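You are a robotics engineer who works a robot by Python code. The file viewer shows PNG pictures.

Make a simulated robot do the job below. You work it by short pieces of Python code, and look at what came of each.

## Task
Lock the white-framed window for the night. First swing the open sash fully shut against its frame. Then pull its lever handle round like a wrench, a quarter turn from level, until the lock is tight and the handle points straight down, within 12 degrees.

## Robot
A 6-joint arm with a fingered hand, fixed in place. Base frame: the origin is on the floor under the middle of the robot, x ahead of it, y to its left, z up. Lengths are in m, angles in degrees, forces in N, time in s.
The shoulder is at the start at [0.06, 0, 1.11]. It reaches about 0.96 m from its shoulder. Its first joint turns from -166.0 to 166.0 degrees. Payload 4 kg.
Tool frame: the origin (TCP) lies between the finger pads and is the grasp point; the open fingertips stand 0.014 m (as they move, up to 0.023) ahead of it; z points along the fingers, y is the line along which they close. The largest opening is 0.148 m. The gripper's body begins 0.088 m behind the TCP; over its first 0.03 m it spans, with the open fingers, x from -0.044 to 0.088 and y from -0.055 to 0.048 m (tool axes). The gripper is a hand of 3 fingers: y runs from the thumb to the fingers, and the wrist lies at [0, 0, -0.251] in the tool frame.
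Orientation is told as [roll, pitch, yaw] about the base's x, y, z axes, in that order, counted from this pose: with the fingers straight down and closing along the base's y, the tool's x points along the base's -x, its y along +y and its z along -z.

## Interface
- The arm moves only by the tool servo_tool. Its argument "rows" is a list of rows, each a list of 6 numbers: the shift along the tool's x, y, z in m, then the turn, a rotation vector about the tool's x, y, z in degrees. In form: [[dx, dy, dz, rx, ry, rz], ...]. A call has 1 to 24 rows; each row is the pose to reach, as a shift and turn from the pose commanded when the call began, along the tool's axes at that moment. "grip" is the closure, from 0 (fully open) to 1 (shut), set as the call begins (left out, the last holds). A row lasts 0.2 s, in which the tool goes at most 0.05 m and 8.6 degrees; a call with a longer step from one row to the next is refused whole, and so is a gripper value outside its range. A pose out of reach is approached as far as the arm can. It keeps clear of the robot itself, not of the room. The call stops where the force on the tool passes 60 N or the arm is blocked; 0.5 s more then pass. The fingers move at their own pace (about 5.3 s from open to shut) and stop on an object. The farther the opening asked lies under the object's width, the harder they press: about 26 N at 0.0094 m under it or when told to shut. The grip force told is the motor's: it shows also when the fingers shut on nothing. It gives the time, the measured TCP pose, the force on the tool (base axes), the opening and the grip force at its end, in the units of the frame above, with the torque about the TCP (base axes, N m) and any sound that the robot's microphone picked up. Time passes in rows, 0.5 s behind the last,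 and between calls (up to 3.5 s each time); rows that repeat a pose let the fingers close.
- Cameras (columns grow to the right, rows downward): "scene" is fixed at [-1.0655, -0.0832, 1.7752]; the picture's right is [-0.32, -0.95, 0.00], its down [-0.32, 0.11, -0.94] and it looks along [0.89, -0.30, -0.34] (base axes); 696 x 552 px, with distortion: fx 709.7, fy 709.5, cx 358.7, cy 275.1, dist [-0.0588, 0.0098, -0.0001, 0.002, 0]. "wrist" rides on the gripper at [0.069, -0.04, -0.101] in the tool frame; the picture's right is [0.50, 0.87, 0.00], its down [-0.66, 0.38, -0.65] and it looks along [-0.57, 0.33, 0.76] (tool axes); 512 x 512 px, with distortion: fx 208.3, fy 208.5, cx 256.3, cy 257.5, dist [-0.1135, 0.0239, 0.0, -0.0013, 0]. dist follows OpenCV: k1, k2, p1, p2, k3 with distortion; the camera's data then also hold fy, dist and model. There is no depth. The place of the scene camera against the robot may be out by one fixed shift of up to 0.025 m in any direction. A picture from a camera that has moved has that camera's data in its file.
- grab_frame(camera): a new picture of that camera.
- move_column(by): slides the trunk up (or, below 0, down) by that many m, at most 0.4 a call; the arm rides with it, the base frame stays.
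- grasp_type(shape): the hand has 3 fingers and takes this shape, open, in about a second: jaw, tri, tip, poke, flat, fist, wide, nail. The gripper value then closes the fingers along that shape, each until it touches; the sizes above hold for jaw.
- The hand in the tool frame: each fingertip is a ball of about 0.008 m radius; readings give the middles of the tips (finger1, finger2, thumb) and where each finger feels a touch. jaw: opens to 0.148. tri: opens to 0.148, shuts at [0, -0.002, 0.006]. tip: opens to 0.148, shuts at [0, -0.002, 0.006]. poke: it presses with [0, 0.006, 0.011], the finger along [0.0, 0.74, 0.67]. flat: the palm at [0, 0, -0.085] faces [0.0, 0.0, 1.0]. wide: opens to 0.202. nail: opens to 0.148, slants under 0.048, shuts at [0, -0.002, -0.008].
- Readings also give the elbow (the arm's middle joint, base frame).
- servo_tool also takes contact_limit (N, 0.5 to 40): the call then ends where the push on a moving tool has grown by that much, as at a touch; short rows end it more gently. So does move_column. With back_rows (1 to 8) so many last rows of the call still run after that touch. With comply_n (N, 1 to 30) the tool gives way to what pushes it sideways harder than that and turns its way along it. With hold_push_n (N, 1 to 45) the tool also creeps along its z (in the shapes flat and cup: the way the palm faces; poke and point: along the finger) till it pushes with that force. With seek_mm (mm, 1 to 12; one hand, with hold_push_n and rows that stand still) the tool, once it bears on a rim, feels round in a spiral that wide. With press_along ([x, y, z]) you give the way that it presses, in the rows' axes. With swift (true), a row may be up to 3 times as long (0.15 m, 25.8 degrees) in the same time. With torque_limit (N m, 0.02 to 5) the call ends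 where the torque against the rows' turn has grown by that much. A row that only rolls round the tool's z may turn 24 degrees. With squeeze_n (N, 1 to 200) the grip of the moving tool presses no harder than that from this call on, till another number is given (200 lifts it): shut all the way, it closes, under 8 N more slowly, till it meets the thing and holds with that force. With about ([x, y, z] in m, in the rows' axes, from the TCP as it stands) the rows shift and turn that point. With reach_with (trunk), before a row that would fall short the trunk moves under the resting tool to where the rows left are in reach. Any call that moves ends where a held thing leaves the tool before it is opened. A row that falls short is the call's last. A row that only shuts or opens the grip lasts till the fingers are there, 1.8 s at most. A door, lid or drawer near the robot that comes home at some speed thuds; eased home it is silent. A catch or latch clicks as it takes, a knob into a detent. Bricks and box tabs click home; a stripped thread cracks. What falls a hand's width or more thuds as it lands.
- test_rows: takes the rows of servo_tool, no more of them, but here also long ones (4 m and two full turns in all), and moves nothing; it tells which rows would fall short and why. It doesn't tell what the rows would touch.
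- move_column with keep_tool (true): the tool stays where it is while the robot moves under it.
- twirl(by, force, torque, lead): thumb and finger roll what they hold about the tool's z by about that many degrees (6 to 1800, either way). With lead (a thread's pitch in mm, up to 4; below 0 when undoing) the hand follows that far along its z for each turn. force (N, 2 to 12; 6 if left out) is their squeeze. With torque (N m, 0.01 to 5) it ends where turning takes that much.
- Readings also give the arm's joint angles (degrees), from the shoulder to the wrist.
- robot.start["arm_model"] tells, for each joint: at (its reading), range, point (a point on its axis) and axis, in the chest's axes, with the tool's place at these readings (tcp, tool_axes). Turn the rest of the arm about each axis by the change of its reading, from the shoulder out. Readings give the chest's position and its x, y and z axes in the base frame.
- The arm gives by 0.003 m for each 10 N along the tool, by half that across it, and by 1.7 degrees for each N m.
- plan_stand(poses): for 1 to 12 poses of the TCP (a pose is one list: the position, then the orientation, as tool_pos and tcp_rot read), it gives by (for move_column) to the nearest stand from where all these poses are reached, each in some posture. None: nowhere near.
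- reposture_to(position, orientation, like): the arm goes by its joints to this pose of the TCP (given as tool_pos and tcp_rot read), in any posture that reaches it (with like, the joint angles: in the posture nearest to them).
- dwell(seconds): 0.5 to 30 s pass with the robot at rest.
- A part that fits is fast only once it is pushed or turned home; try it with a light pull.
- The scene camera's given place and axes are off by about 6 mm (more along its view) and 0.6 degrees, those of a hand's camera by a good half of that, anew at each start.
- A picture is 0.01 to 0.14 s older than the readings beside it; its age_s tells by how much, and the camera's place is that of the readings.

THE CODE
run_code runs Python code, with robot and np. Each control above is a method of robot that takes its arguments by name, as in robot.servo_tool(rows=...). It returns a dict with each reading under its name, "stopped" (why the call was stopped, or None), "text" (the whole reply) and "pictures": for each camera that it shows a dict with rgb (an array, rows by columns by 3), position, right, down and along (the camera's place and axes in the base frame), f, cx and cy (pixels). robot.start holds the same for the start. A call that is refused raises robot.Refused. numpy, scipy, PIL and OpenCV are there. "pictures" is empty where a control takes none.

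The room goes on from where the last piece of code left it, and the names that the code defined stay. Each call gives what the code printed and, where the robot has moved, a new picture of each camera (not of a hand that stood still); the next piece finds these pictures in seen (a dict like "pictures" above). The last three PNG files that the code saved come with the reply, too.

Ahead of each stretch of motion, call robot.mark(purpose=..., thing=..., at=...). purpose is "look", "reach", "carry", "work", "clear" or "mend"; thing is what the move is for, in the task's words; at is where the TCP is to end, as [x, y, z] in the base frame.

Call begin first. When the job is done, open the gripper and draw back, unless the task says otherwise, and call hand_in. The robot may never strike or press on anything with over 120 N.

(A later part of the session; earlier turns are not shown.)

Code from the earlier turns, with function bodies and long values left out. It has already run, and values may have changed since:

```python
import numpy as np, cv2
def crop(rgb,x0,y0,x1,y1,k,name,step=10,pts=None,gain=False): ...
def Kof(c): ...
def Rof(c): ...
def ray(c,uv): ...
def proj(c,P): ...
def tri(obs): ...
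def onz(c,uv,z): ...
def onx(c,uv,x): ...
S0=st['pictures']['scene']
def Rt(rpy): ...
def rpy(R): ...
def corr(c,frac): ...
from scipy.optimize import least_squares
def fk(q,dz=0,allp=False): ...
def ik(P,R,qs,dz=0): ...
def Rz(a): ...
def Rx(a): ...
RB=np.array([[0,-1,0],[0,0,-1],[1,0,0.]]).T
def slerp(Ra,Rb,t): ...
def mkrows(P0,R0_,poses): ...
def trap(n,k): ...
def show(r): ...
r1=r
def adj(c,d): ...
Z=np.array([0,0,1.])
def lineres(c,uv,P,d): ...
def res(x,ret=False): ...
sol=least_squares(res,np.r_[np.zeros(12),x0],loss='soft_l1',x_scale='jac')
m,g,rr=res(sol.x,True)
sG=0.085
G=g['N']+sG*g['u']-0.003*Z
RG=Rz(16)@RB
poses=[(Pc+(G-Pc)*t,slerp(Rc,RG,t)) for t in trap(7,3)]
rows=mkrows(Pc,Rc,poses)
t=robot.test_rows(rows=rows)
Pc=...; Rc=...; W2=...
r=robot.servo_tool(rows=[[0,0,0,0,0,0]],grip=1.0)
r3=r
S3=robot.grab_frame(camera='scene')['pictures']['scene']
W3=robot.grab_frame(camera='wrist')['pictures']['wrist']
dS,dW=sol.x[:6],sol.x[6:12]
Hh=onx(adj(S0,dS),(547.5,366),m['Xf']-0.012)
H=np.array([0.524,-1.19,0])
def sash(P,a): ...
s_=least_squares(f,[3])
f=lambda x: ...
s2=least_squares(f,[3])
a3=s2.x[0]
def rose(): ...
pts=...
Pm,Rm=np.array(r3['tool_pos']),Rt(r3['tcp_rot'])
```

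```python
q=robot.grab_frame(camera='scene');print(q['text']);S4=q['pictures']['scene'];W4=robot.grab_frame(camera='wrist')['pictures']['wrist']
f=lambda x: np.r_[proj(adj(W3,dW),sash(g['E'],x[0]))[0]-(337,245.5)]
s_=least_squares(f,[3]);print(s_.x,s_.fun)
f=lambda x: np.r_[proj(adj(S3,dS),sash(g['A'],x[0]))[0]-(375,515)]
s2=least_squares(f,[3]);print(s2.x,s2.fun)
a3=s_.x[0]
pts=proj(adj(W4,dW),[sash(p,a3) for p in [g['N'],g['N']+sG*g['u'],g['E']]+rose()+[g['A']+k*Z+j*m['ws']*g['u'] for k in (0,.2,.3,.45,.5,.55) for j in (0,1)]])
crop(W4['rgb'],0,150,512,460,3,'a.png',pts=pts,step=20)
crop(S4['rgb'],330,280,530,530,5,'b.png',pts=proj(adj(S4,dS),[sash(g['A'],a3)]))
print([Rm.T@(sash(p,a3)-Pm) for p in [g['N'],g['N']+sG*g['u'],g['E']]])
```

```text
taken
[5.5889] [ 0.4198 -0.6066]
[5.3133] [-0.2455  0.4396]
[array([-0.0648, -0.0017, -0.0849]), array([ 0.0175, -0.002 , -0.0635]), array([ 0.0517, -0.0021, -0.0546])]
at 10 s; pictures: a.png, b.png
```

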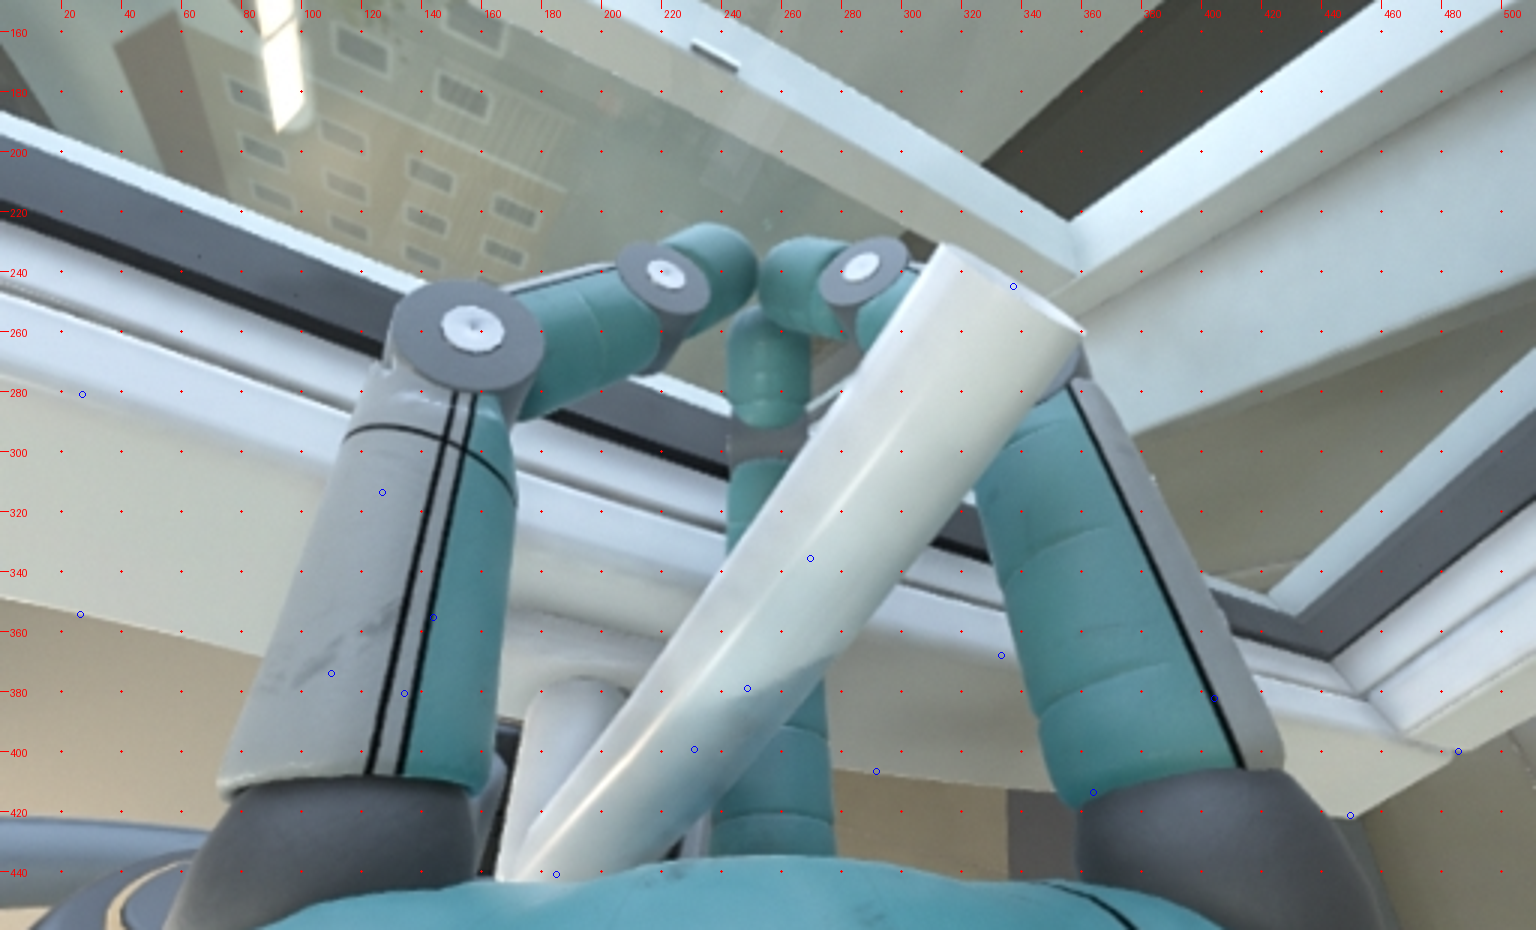

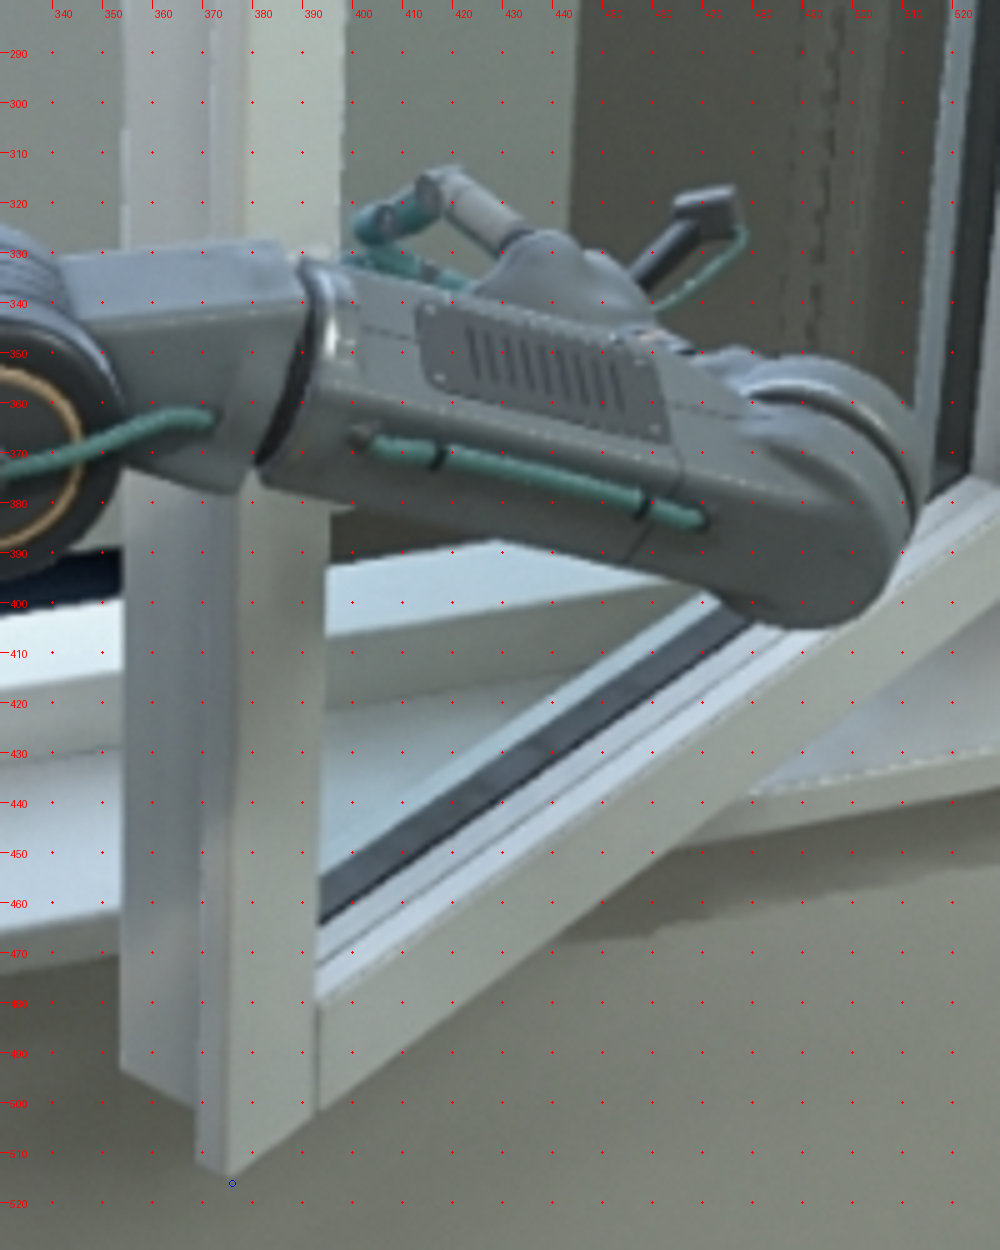

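```python
crop(W4['rgb'],400,320,500,430,10,'a.png',gain=True)
crop(W2['rgb'],0,120,110,220,10,'b.png',gain=True)
crop(S0['rgb'],230,130,330,200,10,'c.png',gain=True)
for dep in (0,.02,.03,.035,.04,.05,.06,.07,.08):
    p=g['A']+m['ws']*(g['u']+Z)+dep*g['n']
    p2=g['A']+m['ws']*g['u']+dep*g['n'];p2[2]=1.40
    print(dep,proj(adj(W4,dW),sash(p,a3)),proj(adj(W2,dW),p2))
```

```text
0 [[465.4949 394.9906]] [[-231.6979  108.3394]]
0.02 [[451.28   380.0353]] [[-117.722   126.9998]]
0.03 [[445.0384 373.3613]] [[-83.7372 131.5654]]
0.035 [[442.0837 370.1845]] [[-69.9924 133.1724]]
0.04 [[439.2261 367.1034]] [[-57.8763 134.4447]]
0.05 [[433.7703 361.202 ]] [[-37.4242 136.23  ]]
0.06 [[428.6177 355.6124]] [[-20.7072 137.2962]]
0.07 [[423.7283 350.3004]] [[ -6.6605 137.8854]]
0.08 [[419.0718 345.2394]] [[  5.4142 138.1567]]
at 10 s; pictures: a.png, b.png, c.png
```

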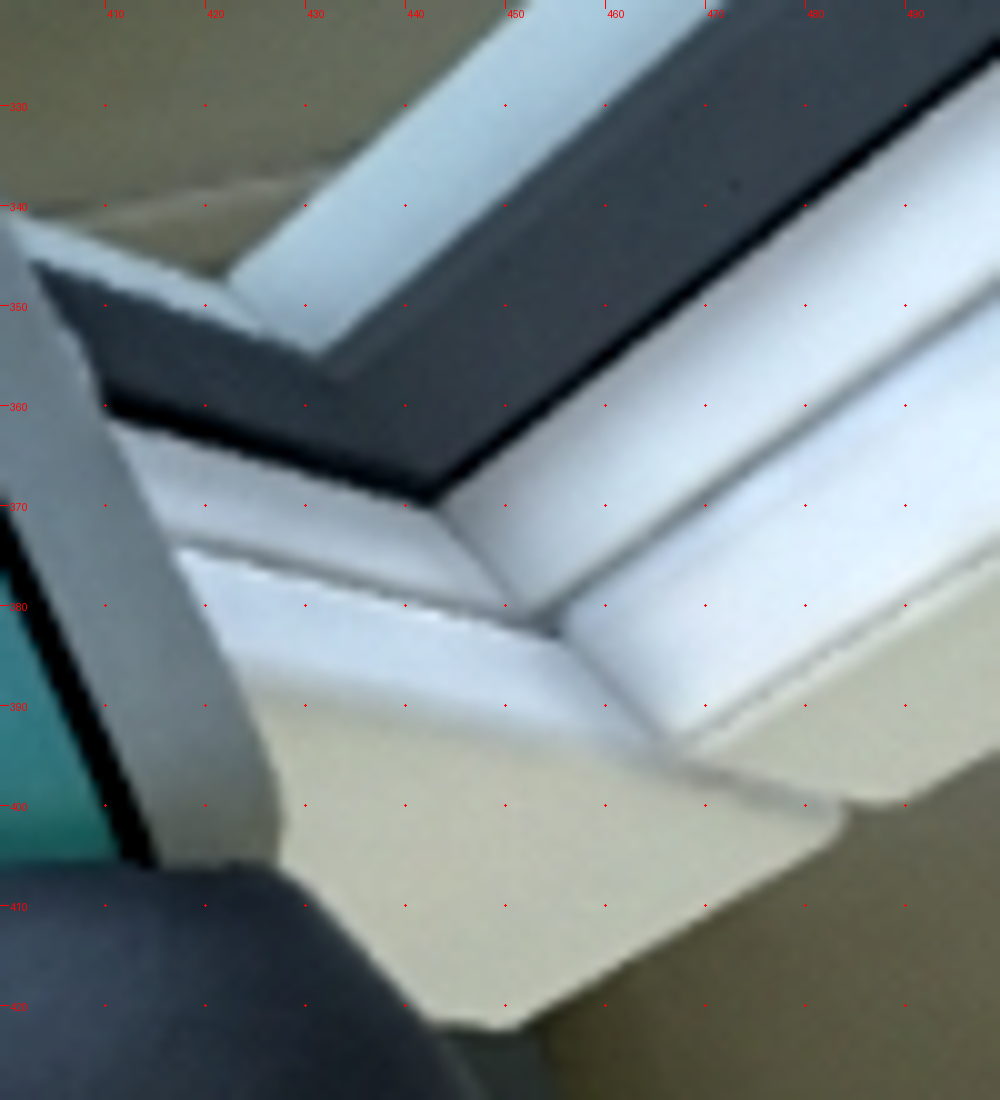

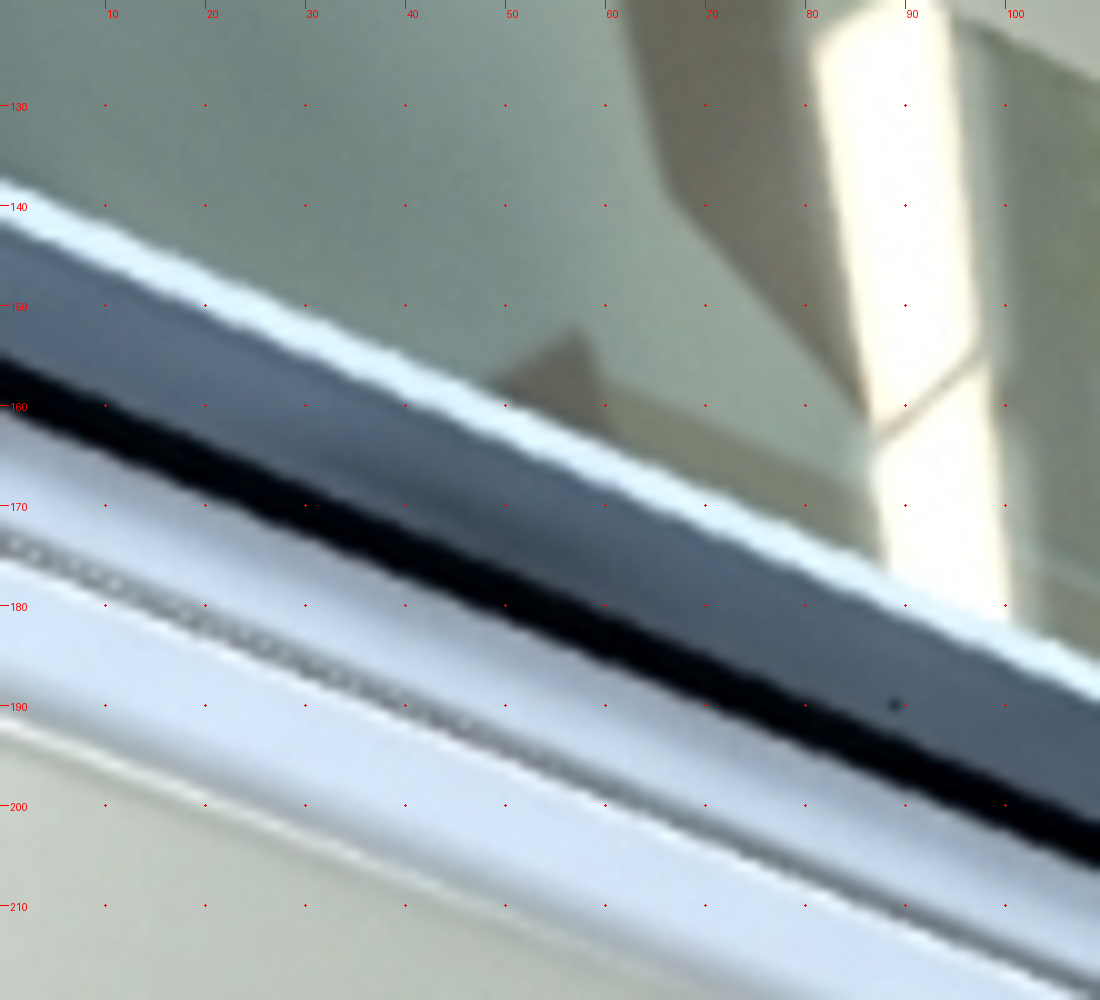

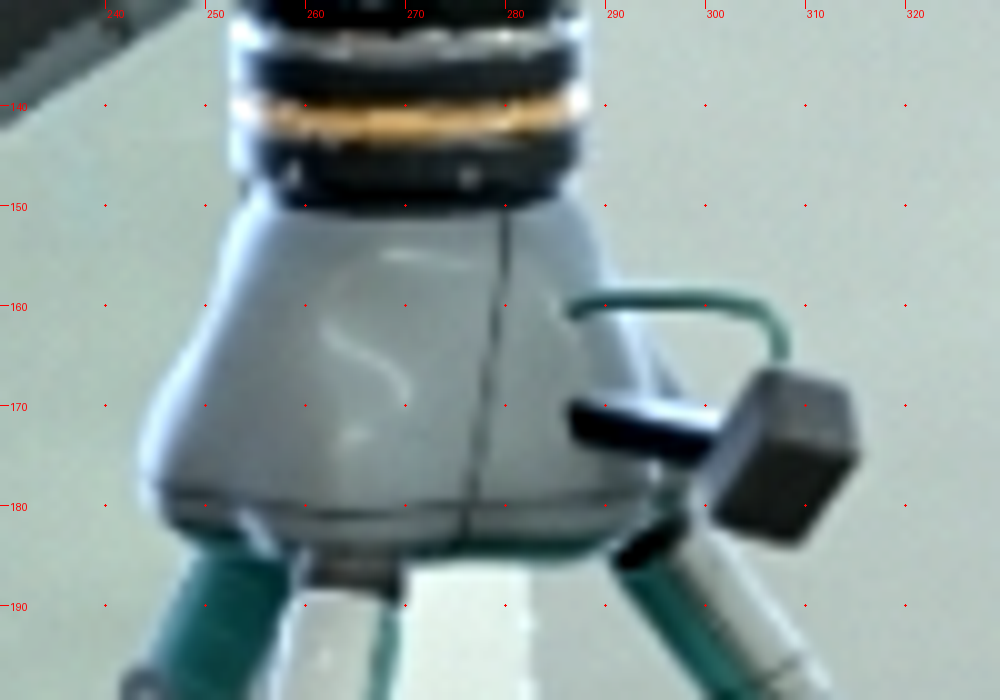

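```python
Wa=adj(W4,dW)
def ontoolx(uv,x):
    o,d=ray(Wa,uv);o=Rm.T@(o-Pm);d=Rm.T@d;return o+d*(x-o[0])/d[0]
print('thumb knuckle',ontoolx((157.5,259),.011),ontoolx((181,264),.011),'distal joint',ontoolx((220.5,240.5),.009),ontoolx((236,247),.009),'base',ontoolx((117,408),.010))
th3=m['th']+a3
Cp=np.array([-0.035,-0.006,-0.079])
def palm_pose(th,beta,s_,cp):
    R=Rz(th-beta)@RB;C=sash(g['N']+s_*g['u'],th-m['th']);return C-R@cp,R
beta0=th3-16.1
L0=np.array([Rm.T@(sash(g['N']+s_*g['u'],a3)-Pm) for s_ in (0,.1)]);s0=.1*(-0.035-L0[0,0])/(L0[1,0]-L0[0,0]);cp0=L0[0]+(L0[1]-L0[0])*s0/.1
print(th3,beta0,s0,cp0,palm_pose(th3,beta0,s0,cp0)[0]-Pm)
v=np.interp(np.arange(1,25),[0,2,4,10,13,25],[0,.04,.2,1,1,0]);tt=np.cumsum(v)/v.sum()
thE=6.0;BETA=26
poses=[]
for i,t in enumerate(tt):
    k=min(1,(i+1)/6);k=k*k*(3-2*k);th=th3+(thE-th3)*t
    P,R=palm_pose(th,beta0+(BETA-beta0)*k,s0+(0.042-s0)*k,cp0+(Cp-cp0)*k);poses.append((P,R))
    loc=lambda p:np.array([(sash(P+R@np.array(p),m['th']-th)-g['c'])@g[e] for e in 'un']).round(3)
    if i<8 or i==23: print(i,round(th,1),P,'tip(s,depth)',loc([-.007,.004,.006]),'knuckle2',loc([-.033,.019,-.037]))
rows=mkrows(Pm,Rm,poses);print(np.linalg.norm(np.diff(np.array(rows)[:,:3],axis=0),axis=1)*5)
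print(robot.test_rows(rows=rows)['text'])
```

```text
thumb knuckle [ 0.011  -0.0434 -0.043 ] [ 0.011  -0.0352 -0.0411] distal joint [ 0.009  -0.0221 -0.0151] [ 0.009  -0.0137 -0.0149] base [ 0.01   -0.0373 -0.0875]
30.679622160534482 14.57962216053448 0.030762033656243474 [-0.035  -0.0018 -0.0771] [-0. -0. -0.]
0 30.6 [ 0.2004 -0.6097  1.1648] tip(s,depth) [0.081 0.03 ] knuckle2 [ 0.044 -0.005]
1 30.6 [ 0.202  -0.6141  1.164 ] tip(s,depth) [0.086 0.028] knuckle2 [ 0.048 -0.005]
2 30.3 [ 0.2052 -0.619   1.163 ] tip(s,depth) [0.092 0.026] knuckle2 [ 0.052 -0.005]
3 30.0 [ 0.2097 -0.6231  1.162 ] tip(s,depth) [0.098 0.024] knuckle2 [ 0.057 -0.006]
4 29.3 [ 0.2164 -0.6245  1.1612] tip(s,depth) [0.103 0.022] knuckle2 [ 0.061 -0.006]
5 28.4 [ 0.2253 -0.6216  1.1609] tip(s,depth) [0.104 0.021] knuckle2 [ 0.062 -0.006]
6 27.3 [ 0.2368 -0.6158  1.1609] tip(s,depth) [0.104 0.021] knuckle2 [ 0.062 -0.006]
7 25.9 [ 0.2509 -0.6089  1.1609] tip(s,depth) [0.104 0.021] knuckle2 [ 0.062 -0.006]
23 6.0 [ 0.4646 -0.5507  1.1609] tip(s,depth) [0.104 0.021] knuckle2 [ 0.062 -0.006]
[0.0236 0.0299 0.0309 0.0343 0.0469 0.0644 0.0787 0.093  0.1074 0.1074
 0.1074 0.1074 0.0984 0.0895 0.0805 0.0716 0.0626 0.0537 0.0447 0.0358
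 0.0268 0.0179 0.0089]
every row is in reach
fingertips at the last pose, as now bent (base frame): [[0.469, -0.556, 1.157], [0.474, -0.543, 1.155], [0.469, -0.552, 1.172]]
at 10 s; pictures: scene, wrist
```

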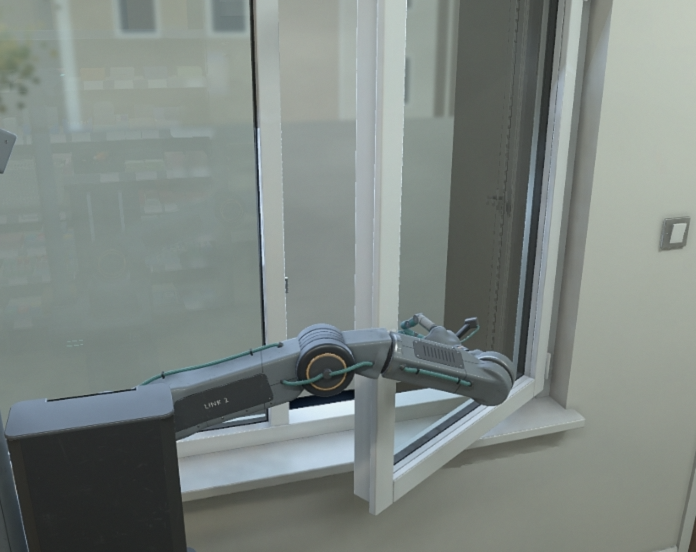

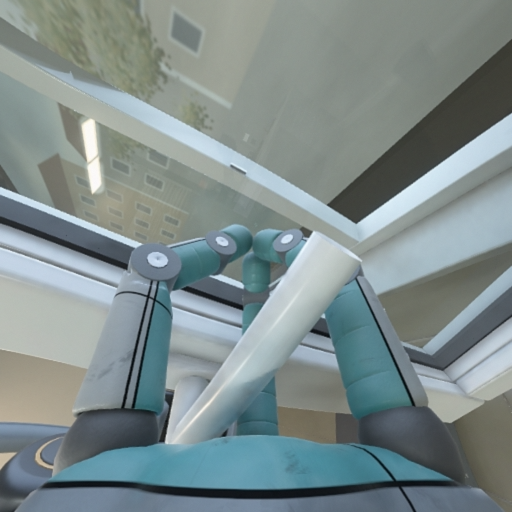

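```python
robot.mark(purpose="work",thing="open sash, swung shut by its lever handle",at=[float(x) for x in poses[-1][0]])
r=robot.servo_tool(rows=rows);show(r);r5=r
Pc,Rc=poses[-1]
S5=robot.grab_frame(camera='scene')['pictures']['scene'];W5=robot.grab_frame(camera='wrist')['pictures']['wrist']
def model_pts(a): return [sash(p,a) for p in [g['N'],g['N']+sG*g['u'],g['E']]+rose()+[g['A']+k*Z+j*m['ws']*g['u'] for k in (0,.2,.3,.45,.5,.55) for j in (0,1)]]
crop(W5['rgb'],0,100,512,460,3,'a.png',pts=proj(adj(W5,dW),model_pts(thE-m['th'])),step=20)
crop(S5['rgb'],230,220,430,500,4,'b.png',pts=proj(adj(S5,dS),model_pts(thE-m['th'])))
```

```text
clock: 16.5
tool_pos: [0.4644, -0.5504, 1.1594]
tcp_rot: [-89.8, -0.4, 70.2]
contact_force: [-0.1, -0.7, 0.7]
wrist_torque: [0.01, 0.04, 0.03]
gripper_width: 0.0002
grasp_force: 3.5
shape: jaw
fingertips: [[0.0058, 0.0023, 0.0058], [-0.0061, 0.0029, 0.0053], [-0.0001, -0.0095, 0.006]]
joint angles: [70.1, 39.4, 0.0, 104.0, 101.0, 79.7, 7.4]
elbow: [0.1538, -0.2631, 1.3869]
joints allow a turn about the tool's z of: [160.0, -180.0]
trunk travel left (down, up): [-0.541, 0.049]
chest position: [-0.0003, -0.0002, 1.109]
chest axes: [[1.0, 0.0, 0.0001], [0.0, 1.0, 0.0007], [-0.0001, -0.0007, 1.0]]
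at 16 s; pictures: scene, wrist, a.png, b.png
```

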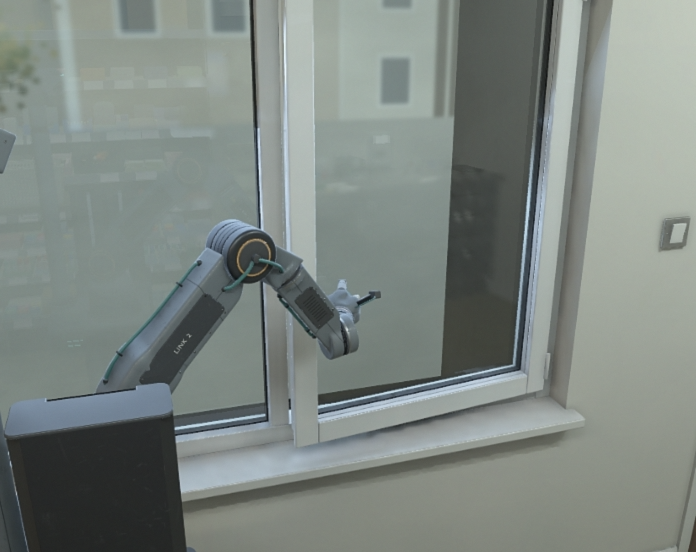

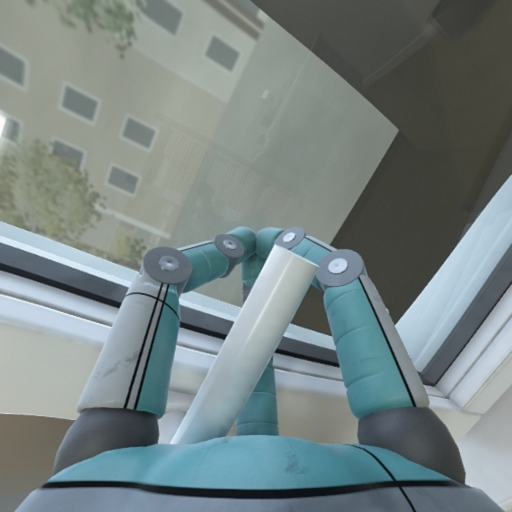

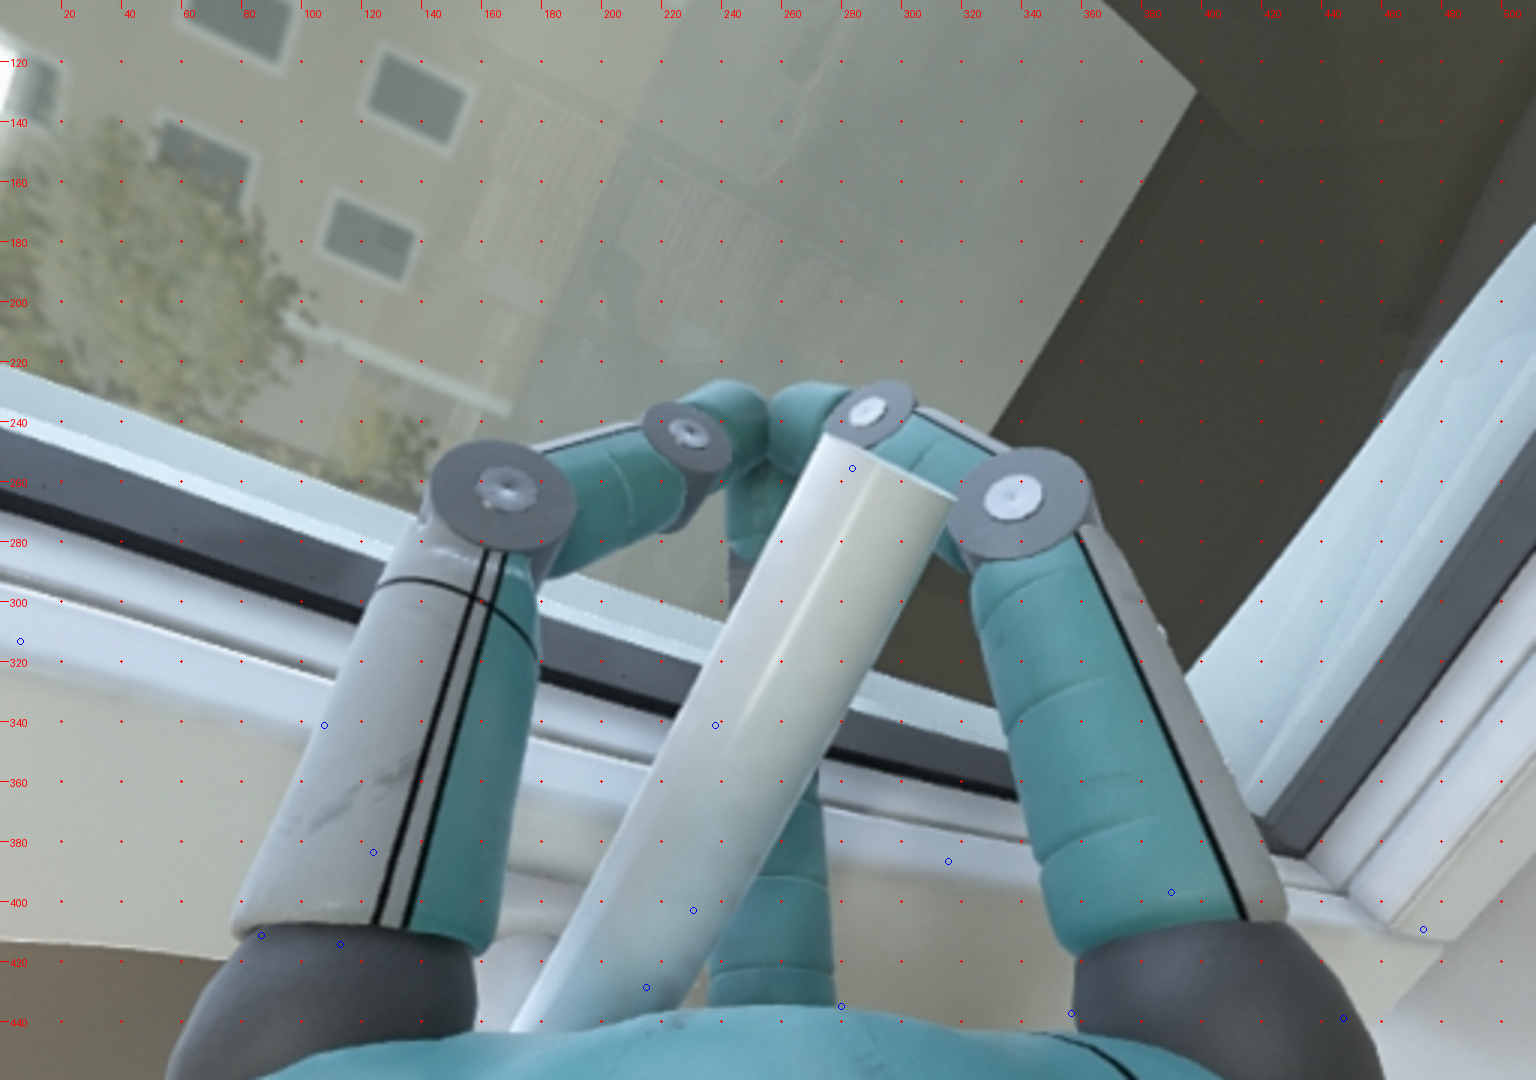

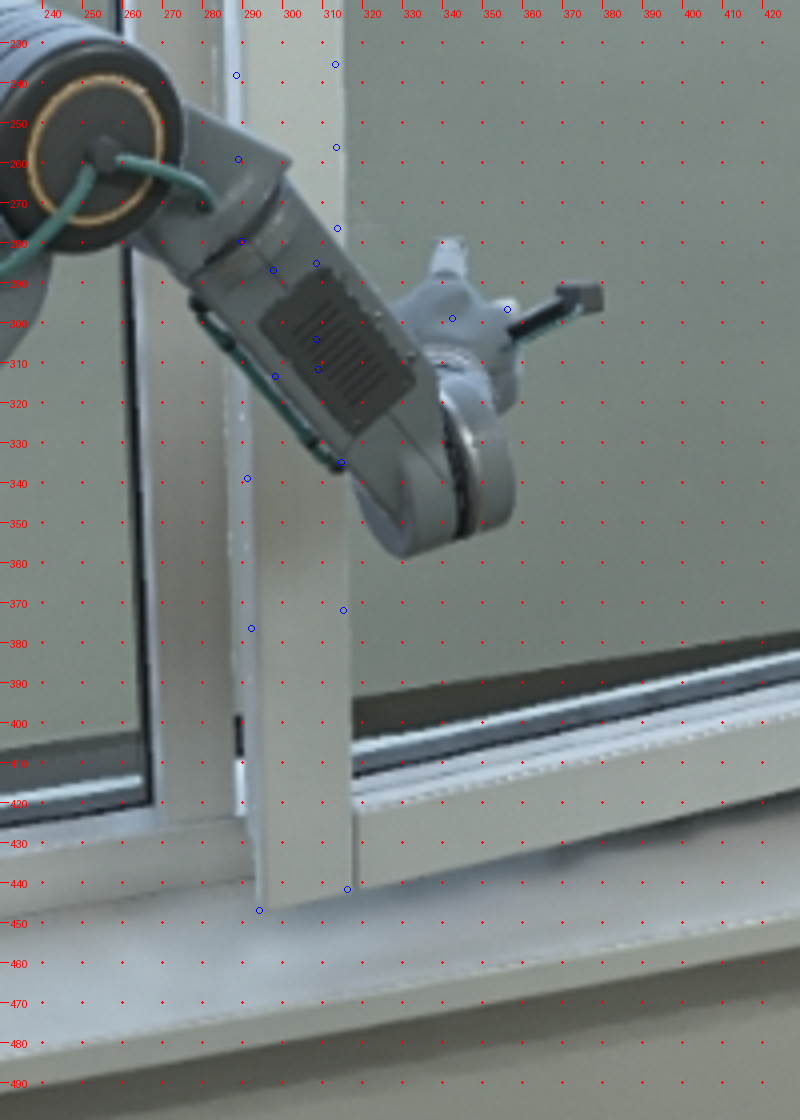

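```python
steps=np.array([2,4,7,10,10,10,9,4]+[2.3]*16)/1000
Rad=np.linalg.norm((g['N']+0.042*g['u']-H)[:2])
ths=thE-np.degrees(np.cumsum(steps)/Rad);print(Rad,ths)
poses=[palm_pose(th,BETA,0.042,Cp) for th in ths]
rows=mkrows(Pc,Rc,poses)
robot.mark(purpose="work",thing="open sash, eased shut against its frame",at=[float(x) for x in palm_pose(0,BETA,0.042,Cp)[0]])
r=robot.servo_tool(rows=rows,contact_limit=9);show(r);r6=r
S6=robot.grab_frame(camera='scene')['pictures']['scene'];W6=robot.grab_frame(camera='wrist')['pictures']['wrist']
th6=least_squares(lambda x:palm_pose(x[0],BETA,0.042,Cp)[0]-r['tool_pos'],[0]).x[0];print(th6)
crop(W6['rgb'],0,100,512,460,3,'a.png',pts=proj(adj(W6,dW),model_pts(th6-m['th'])),step=20)
crop(S6['rgb'],230,220,430,500,4,'b.png',pts=proj(adj(S6,dS),model_pts(th6-m['th'])))
```

```text
0.709725626351659 [ 5.8385  5.5156  4.9505  4.1432  3.3359  2.5286  1.8021  1.4791  1.2935
  1.1078  0.9221  0.7364  0.5508  0.3651  0.1794 -0.0063 -0.192  -0.3776
 -0.5633 -0.749  -0.9347 -1.1203 -1.306  -1.4917]
clock: 21.8
tool_pos: [0.534, -0.5478, 1.1609]
tcp_rot: [-89.6, -0.6, 64.2]
contact_force: [-3.7, -0.1, 2.2]
wrist_torque: [0.11, 0.06, 0.29]
gripper_width: 0.0002
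grasp_force: 2.6
shape: jaw
fingertips: [[0.0058, 0.0023, 0.0058], [-0.0061, 0.0029, 0.0053], [-0.0001, -0.0095, 0.006]]
joint angles: [60.5, 40.1, 0.0, 101.9, 119.4, 69.6, 5.5]
elbow: [0.1981, -0.2463, 1.387]
joints allow a turn about the tool's z of: [160.0, -170.0]
trunk travel left (down, up): [-0.541, 0.049]
chest position: [-0.0007, -0.0, 1.1091]
chest axes: [[1.0, 0.0002, 0.0005], [-0.0002, 1.0, 0.0006], [-0.0005, -0.0006, 1.0]]
stopped in row 21: the force on the tool changed by as much as was asked; the commanded pose now lies on the row's line, as far along as the tool got
-0.1982794215295056
at 22 s; pictures: scene, wrist, a.png, b.png
```

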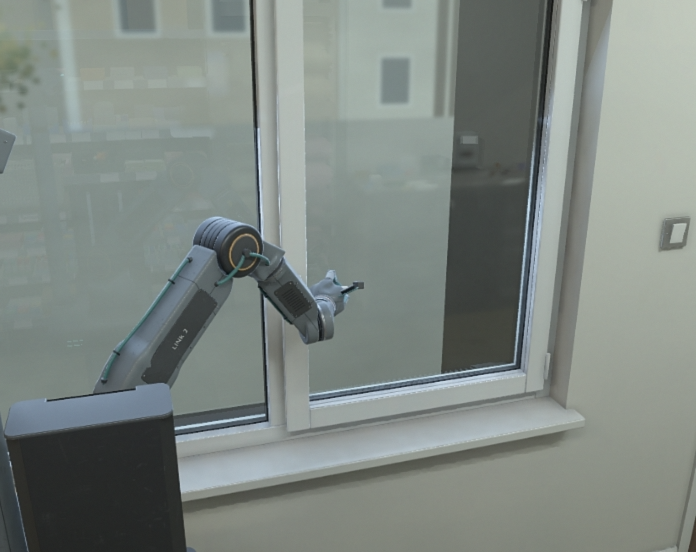

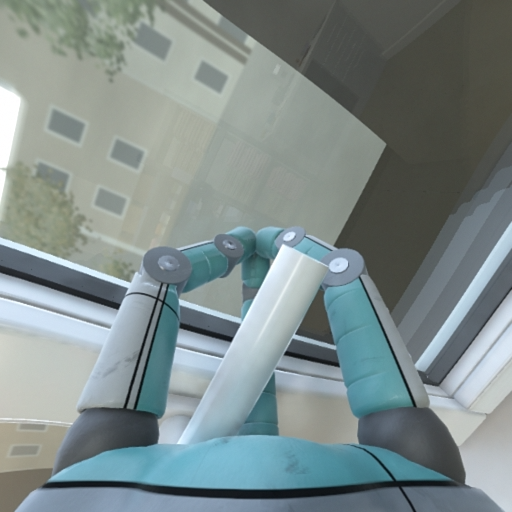

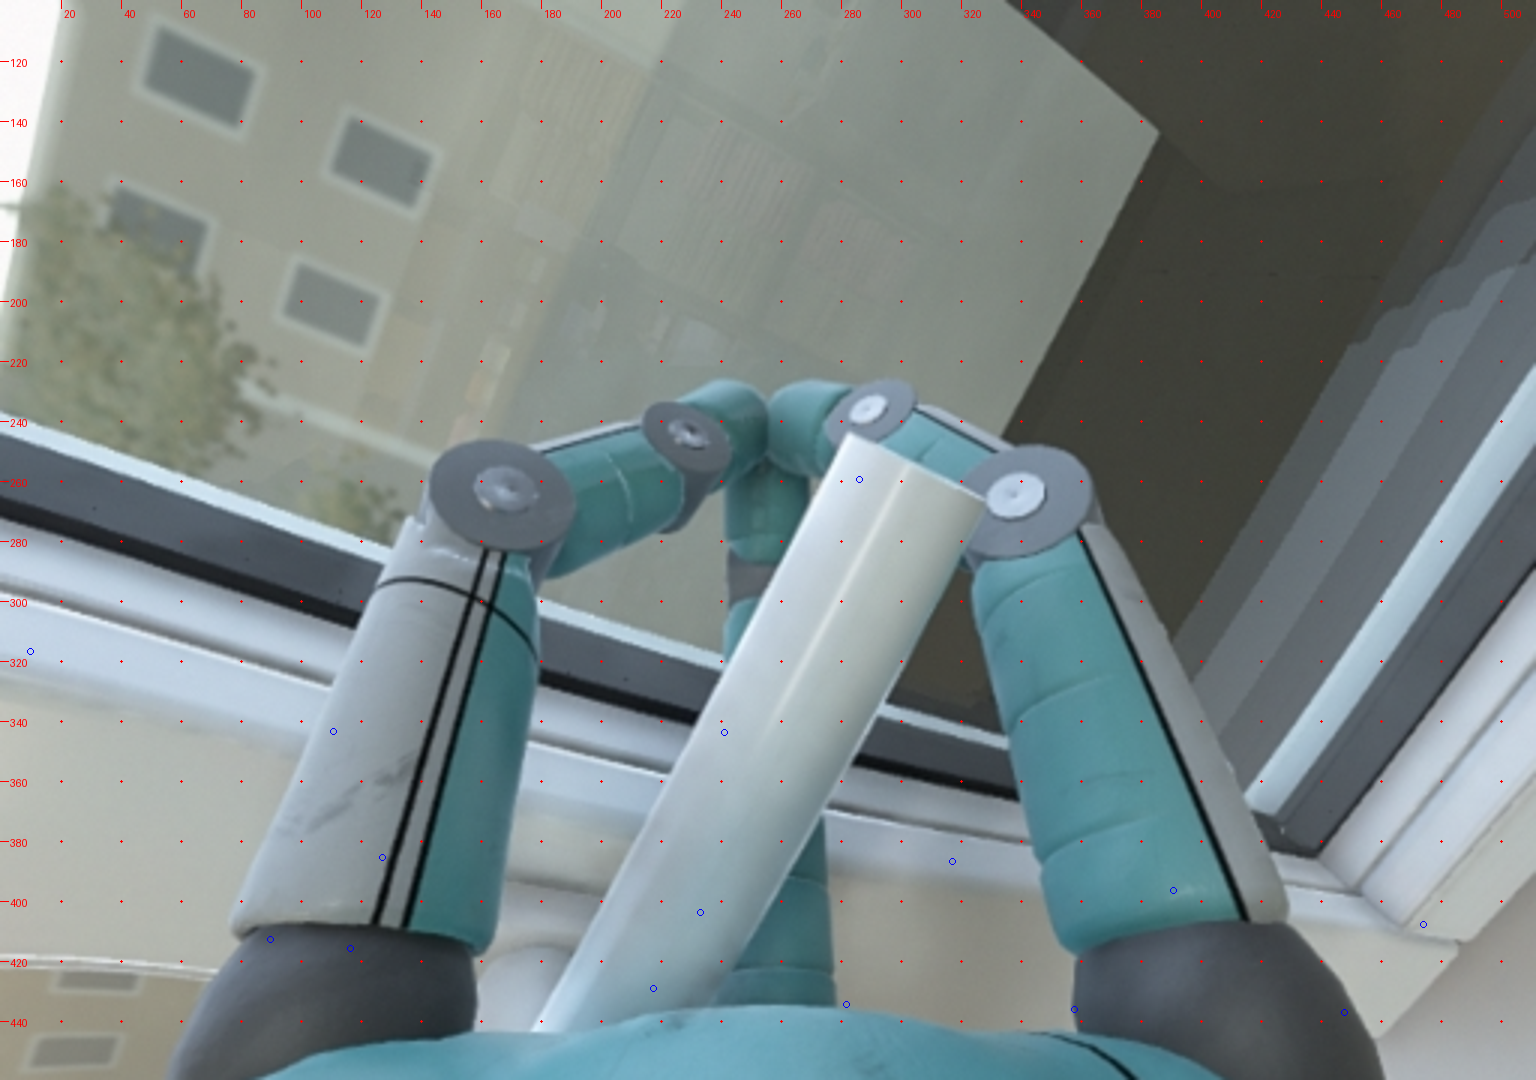

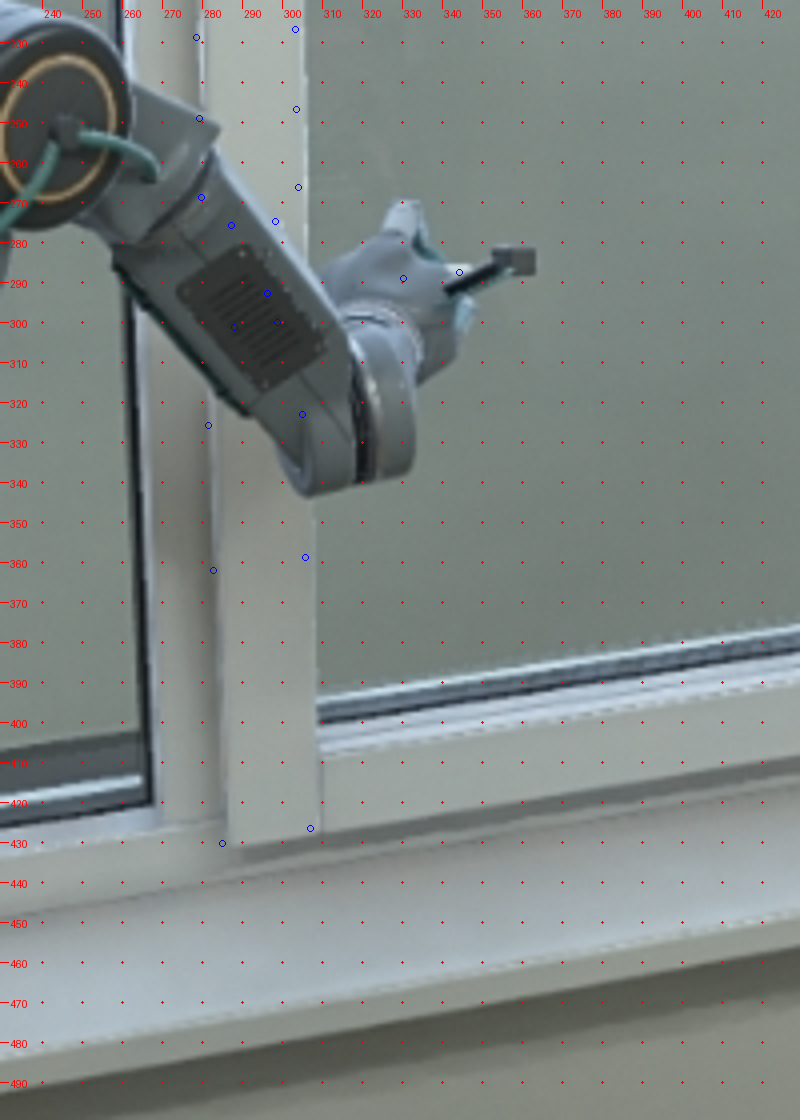

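```python
def circ(W,a,b,dia=None,P=None):
    Wc=adj(W,dW);o,d1=ray(Wc,a);_,d2=ray(Wc,b);ang=np.arccos(d1@d2);d=(d1+d2)/np.linalg.norm(d1+d2)
    if dia is None: return 2*np.sin(ang/2)*np.linalg.norm(P-o)
    return o+d*dia/2/np.sin(ang/2)
print(circ(W2,(271,192.3),(295.5,207),P=g['E']),circ(W4,(313.3,230.8),(361.3,260.3),P=sash(g['E'],a3)))
for dia in (.0155,.016): print(dia,circ(W6,(282.3,243.3),(328.5,266),dia),circ(W5,(274.3,243.8),(319,266),dia),circ(W4,(313.3,230.8),(361.3,260.3),dia),circ(W2,(271,192.3),(295.5,207),dia))
print(sash(g['E'],th6-m['th']),sash(g['E'],6-m['th']),sash(g['E'],a3),g['E'])
print(sash(g['N'],th6-m['th']))
crop(W6['rgb'],140,220,380,450,5,'a.png',gain=True)
crop(S6['rgb'],260,340,600,470,4,'b.png',gain=True,step=20)
```

```text
0.014693226515004269 0.01432511434878259
0.0155 [ 0.4727 -0.5646  1.1648] [ 0.4074 -0.5714  1.1648] [ 0.1644 -0.6703  1.1642] [ 0.219  -0.6374  1.1653]
0.016 [ 0.4745 -0.5645  1.1637] [ 0.4092 -0.5711  1.1638] [ 0.1657 -0.6693  1.163 ] [ 0.2219 -0.6353  1.1641]
[ 0.4783 -0.5601  1.1669] [ 0.4105 -0.5687  1.1669] [ 0.1615 -0.6728  1.1669] [ 0.2136 -0.64    1.1669]
[ 0.4787 -0.4397  1.1669]
at 22 s; pictures: a.png, b.png
```

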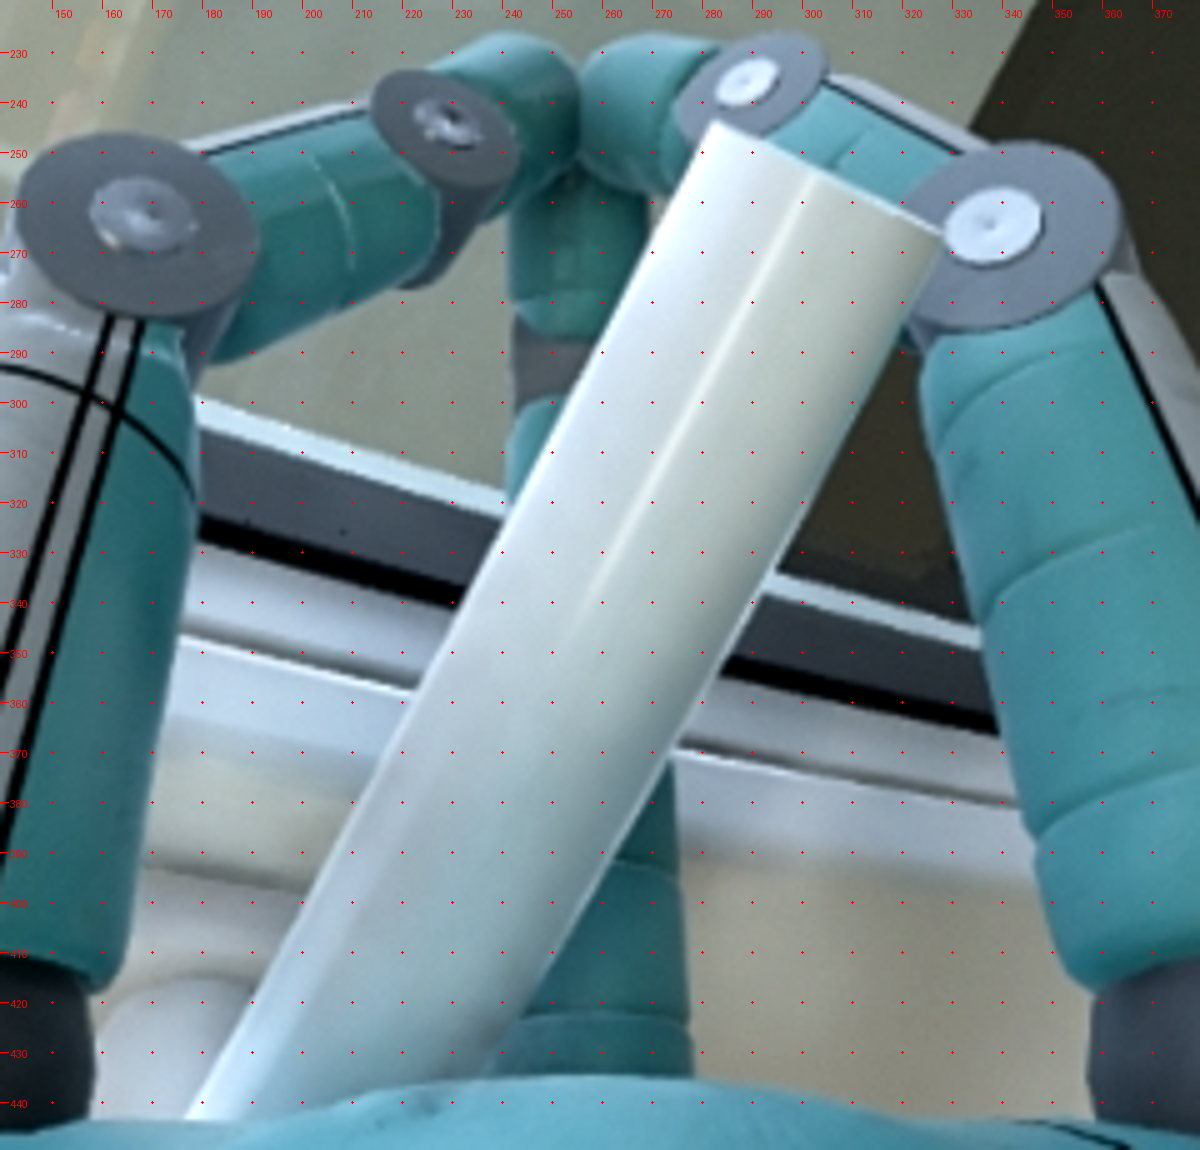

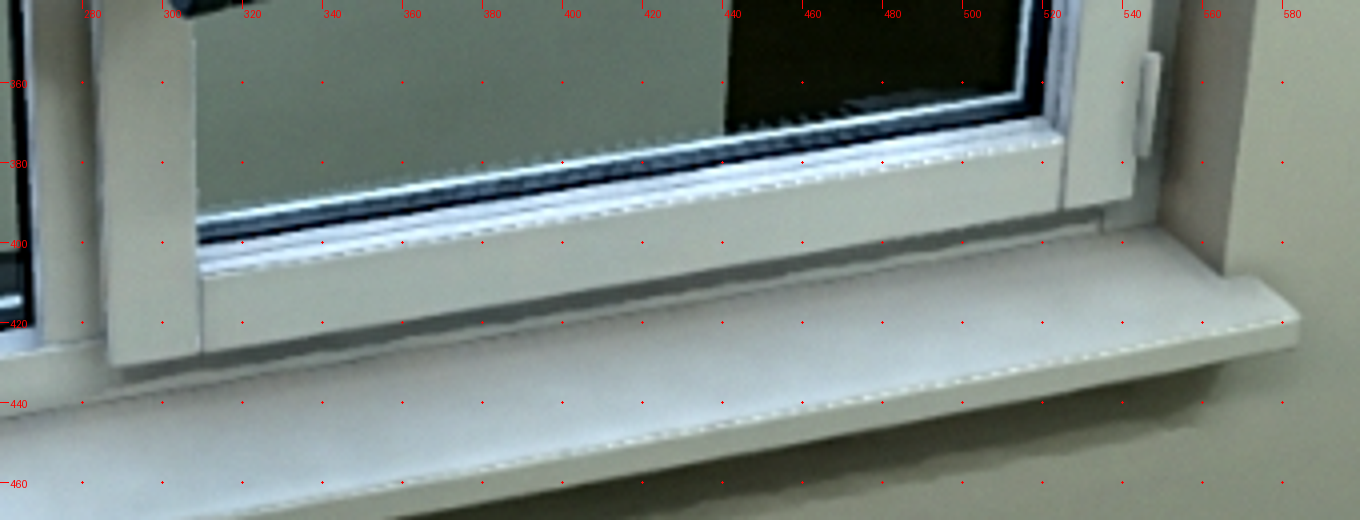

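```python
Pc,Rc=palm_pose(th6,BETA,0.042,Cp)
Nc=np.array([0.471,-0.4445,1.167]);uc=np.array([0,-1,0.])
L0=np.array([Rc.T@(Nc+s_*uc-Pc) for s_ in (0,.1)]);s0=.1*(0-L0[0,0])/(L0[1,0]-L0[0,0]);cp0=L0[0]+(L0[1]-L0[0])*s0/.1;print(s0,cp0)
cp1=np.array([0,-0.0035,0.0065]);yaw0=th6-BETA
poses=[]
for i in range(13):
    k=(i+1)/13;k=k*k*(3-2*k)
    R=Rz(yaw0*(1-k))@RB;poses.append((Nc+(s0+(sG-s0)*k)*uc-R@(cp0+(cp1-cp0)*k),R))
print(np.array([p for p,_ in poses]))
rows=mkrows(Pc,Rc,poses)
robot.mark(purpose="reach",thing="lever handle, fingertip grip for the turn",at=[float(x) for x in poses[-1][0]])
r=robot.servo_tool(rows=rows,grip=0.7);show(r);r7=r;Pc,Rc=poses[-1]
S7=robot.grab_frame(camera='scene')['pictures']['scene'];W7=robot.grab_frame(camera='wrist')['pictures']['wrist']
def hpts(N,ang=0): 
    u=Rx(ang)@uc
    return [N,N+sG*u,N+m['L']*u]+[N+np.array([m['d']-m['rt'],-i*m['rw'],j*m['rh']]) for i in(-1,1) for j in(-1,1)]
crop(W7['rgb'],130,130,370,370,5,'a.png',pts=proj(adj(W7,dW),hpts(Nc)),gain=True)
crop(S7['rgb'],260,340,600,470,4,'b.png',gain=True,step=20)
```

```text
0.07251531628900698 [ 0.     -0.0061 -0.0702]
[[ 0.5331 -0.5472  1.1609]
 [ 0.5304 -0.5449  1.1611]
 [ 0.5262 -0.5418  1.1612]
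 [ 0.5206 -0.5382  1.1615]
 [ 0.5138 -0.5347  1.1617]
 [ 0.5061 -0.5317  1.162 ]
 [ 0.4979 -0.5295  1.1623]
 [ 0.4896 -0.5282  1.1626]
 [ 0.4818 -0.5278  1.1629]
 [ 0.4749 -0.5281  1.1631]
 [ 0.4694 -0.5287  1.1633]
 [ 0.4658 -0.5292  1.1635]
 [ 0.4645 -0.5295  1.1635]]
clock: 24.8
tool_pos: [0.4657, -0.529, 1.162]
tcp_rot: [-89.7, -0.1, 89.6]
contact_force: [-1.1, -0.2, 0.2]
wrist_torque: [-0.03, 0.01, -0.01]
gripper_width: 0.0458
grasp_force: 0.1
shape: jaw
fingertips: [[0.0274, 0.0151, 0.005], [-0.0261, 0.0155, 0.0057], [0.0003, -0.0297, 0.0061]]
joint angles: [73.6, 44.9, 0.0, 90.7, 74.1, 93.3, 15.2]
elbow: [0.147, -0.2913, 1.36]
joints allow a turn about the tool's z of: [150.0, -180.0]
trunk travel left (down, up): [-0.541, 0.049]
chest position: [-0.0004, -0.0004, 1.109]
chest axes: [[1.0, 0.0, 0.0001], [0.0, 1.0, 0.0009], [-0.0001, -0.0009, 1.0]]
at 25 s; pictures: scene, wrist, a.png, b.png
```

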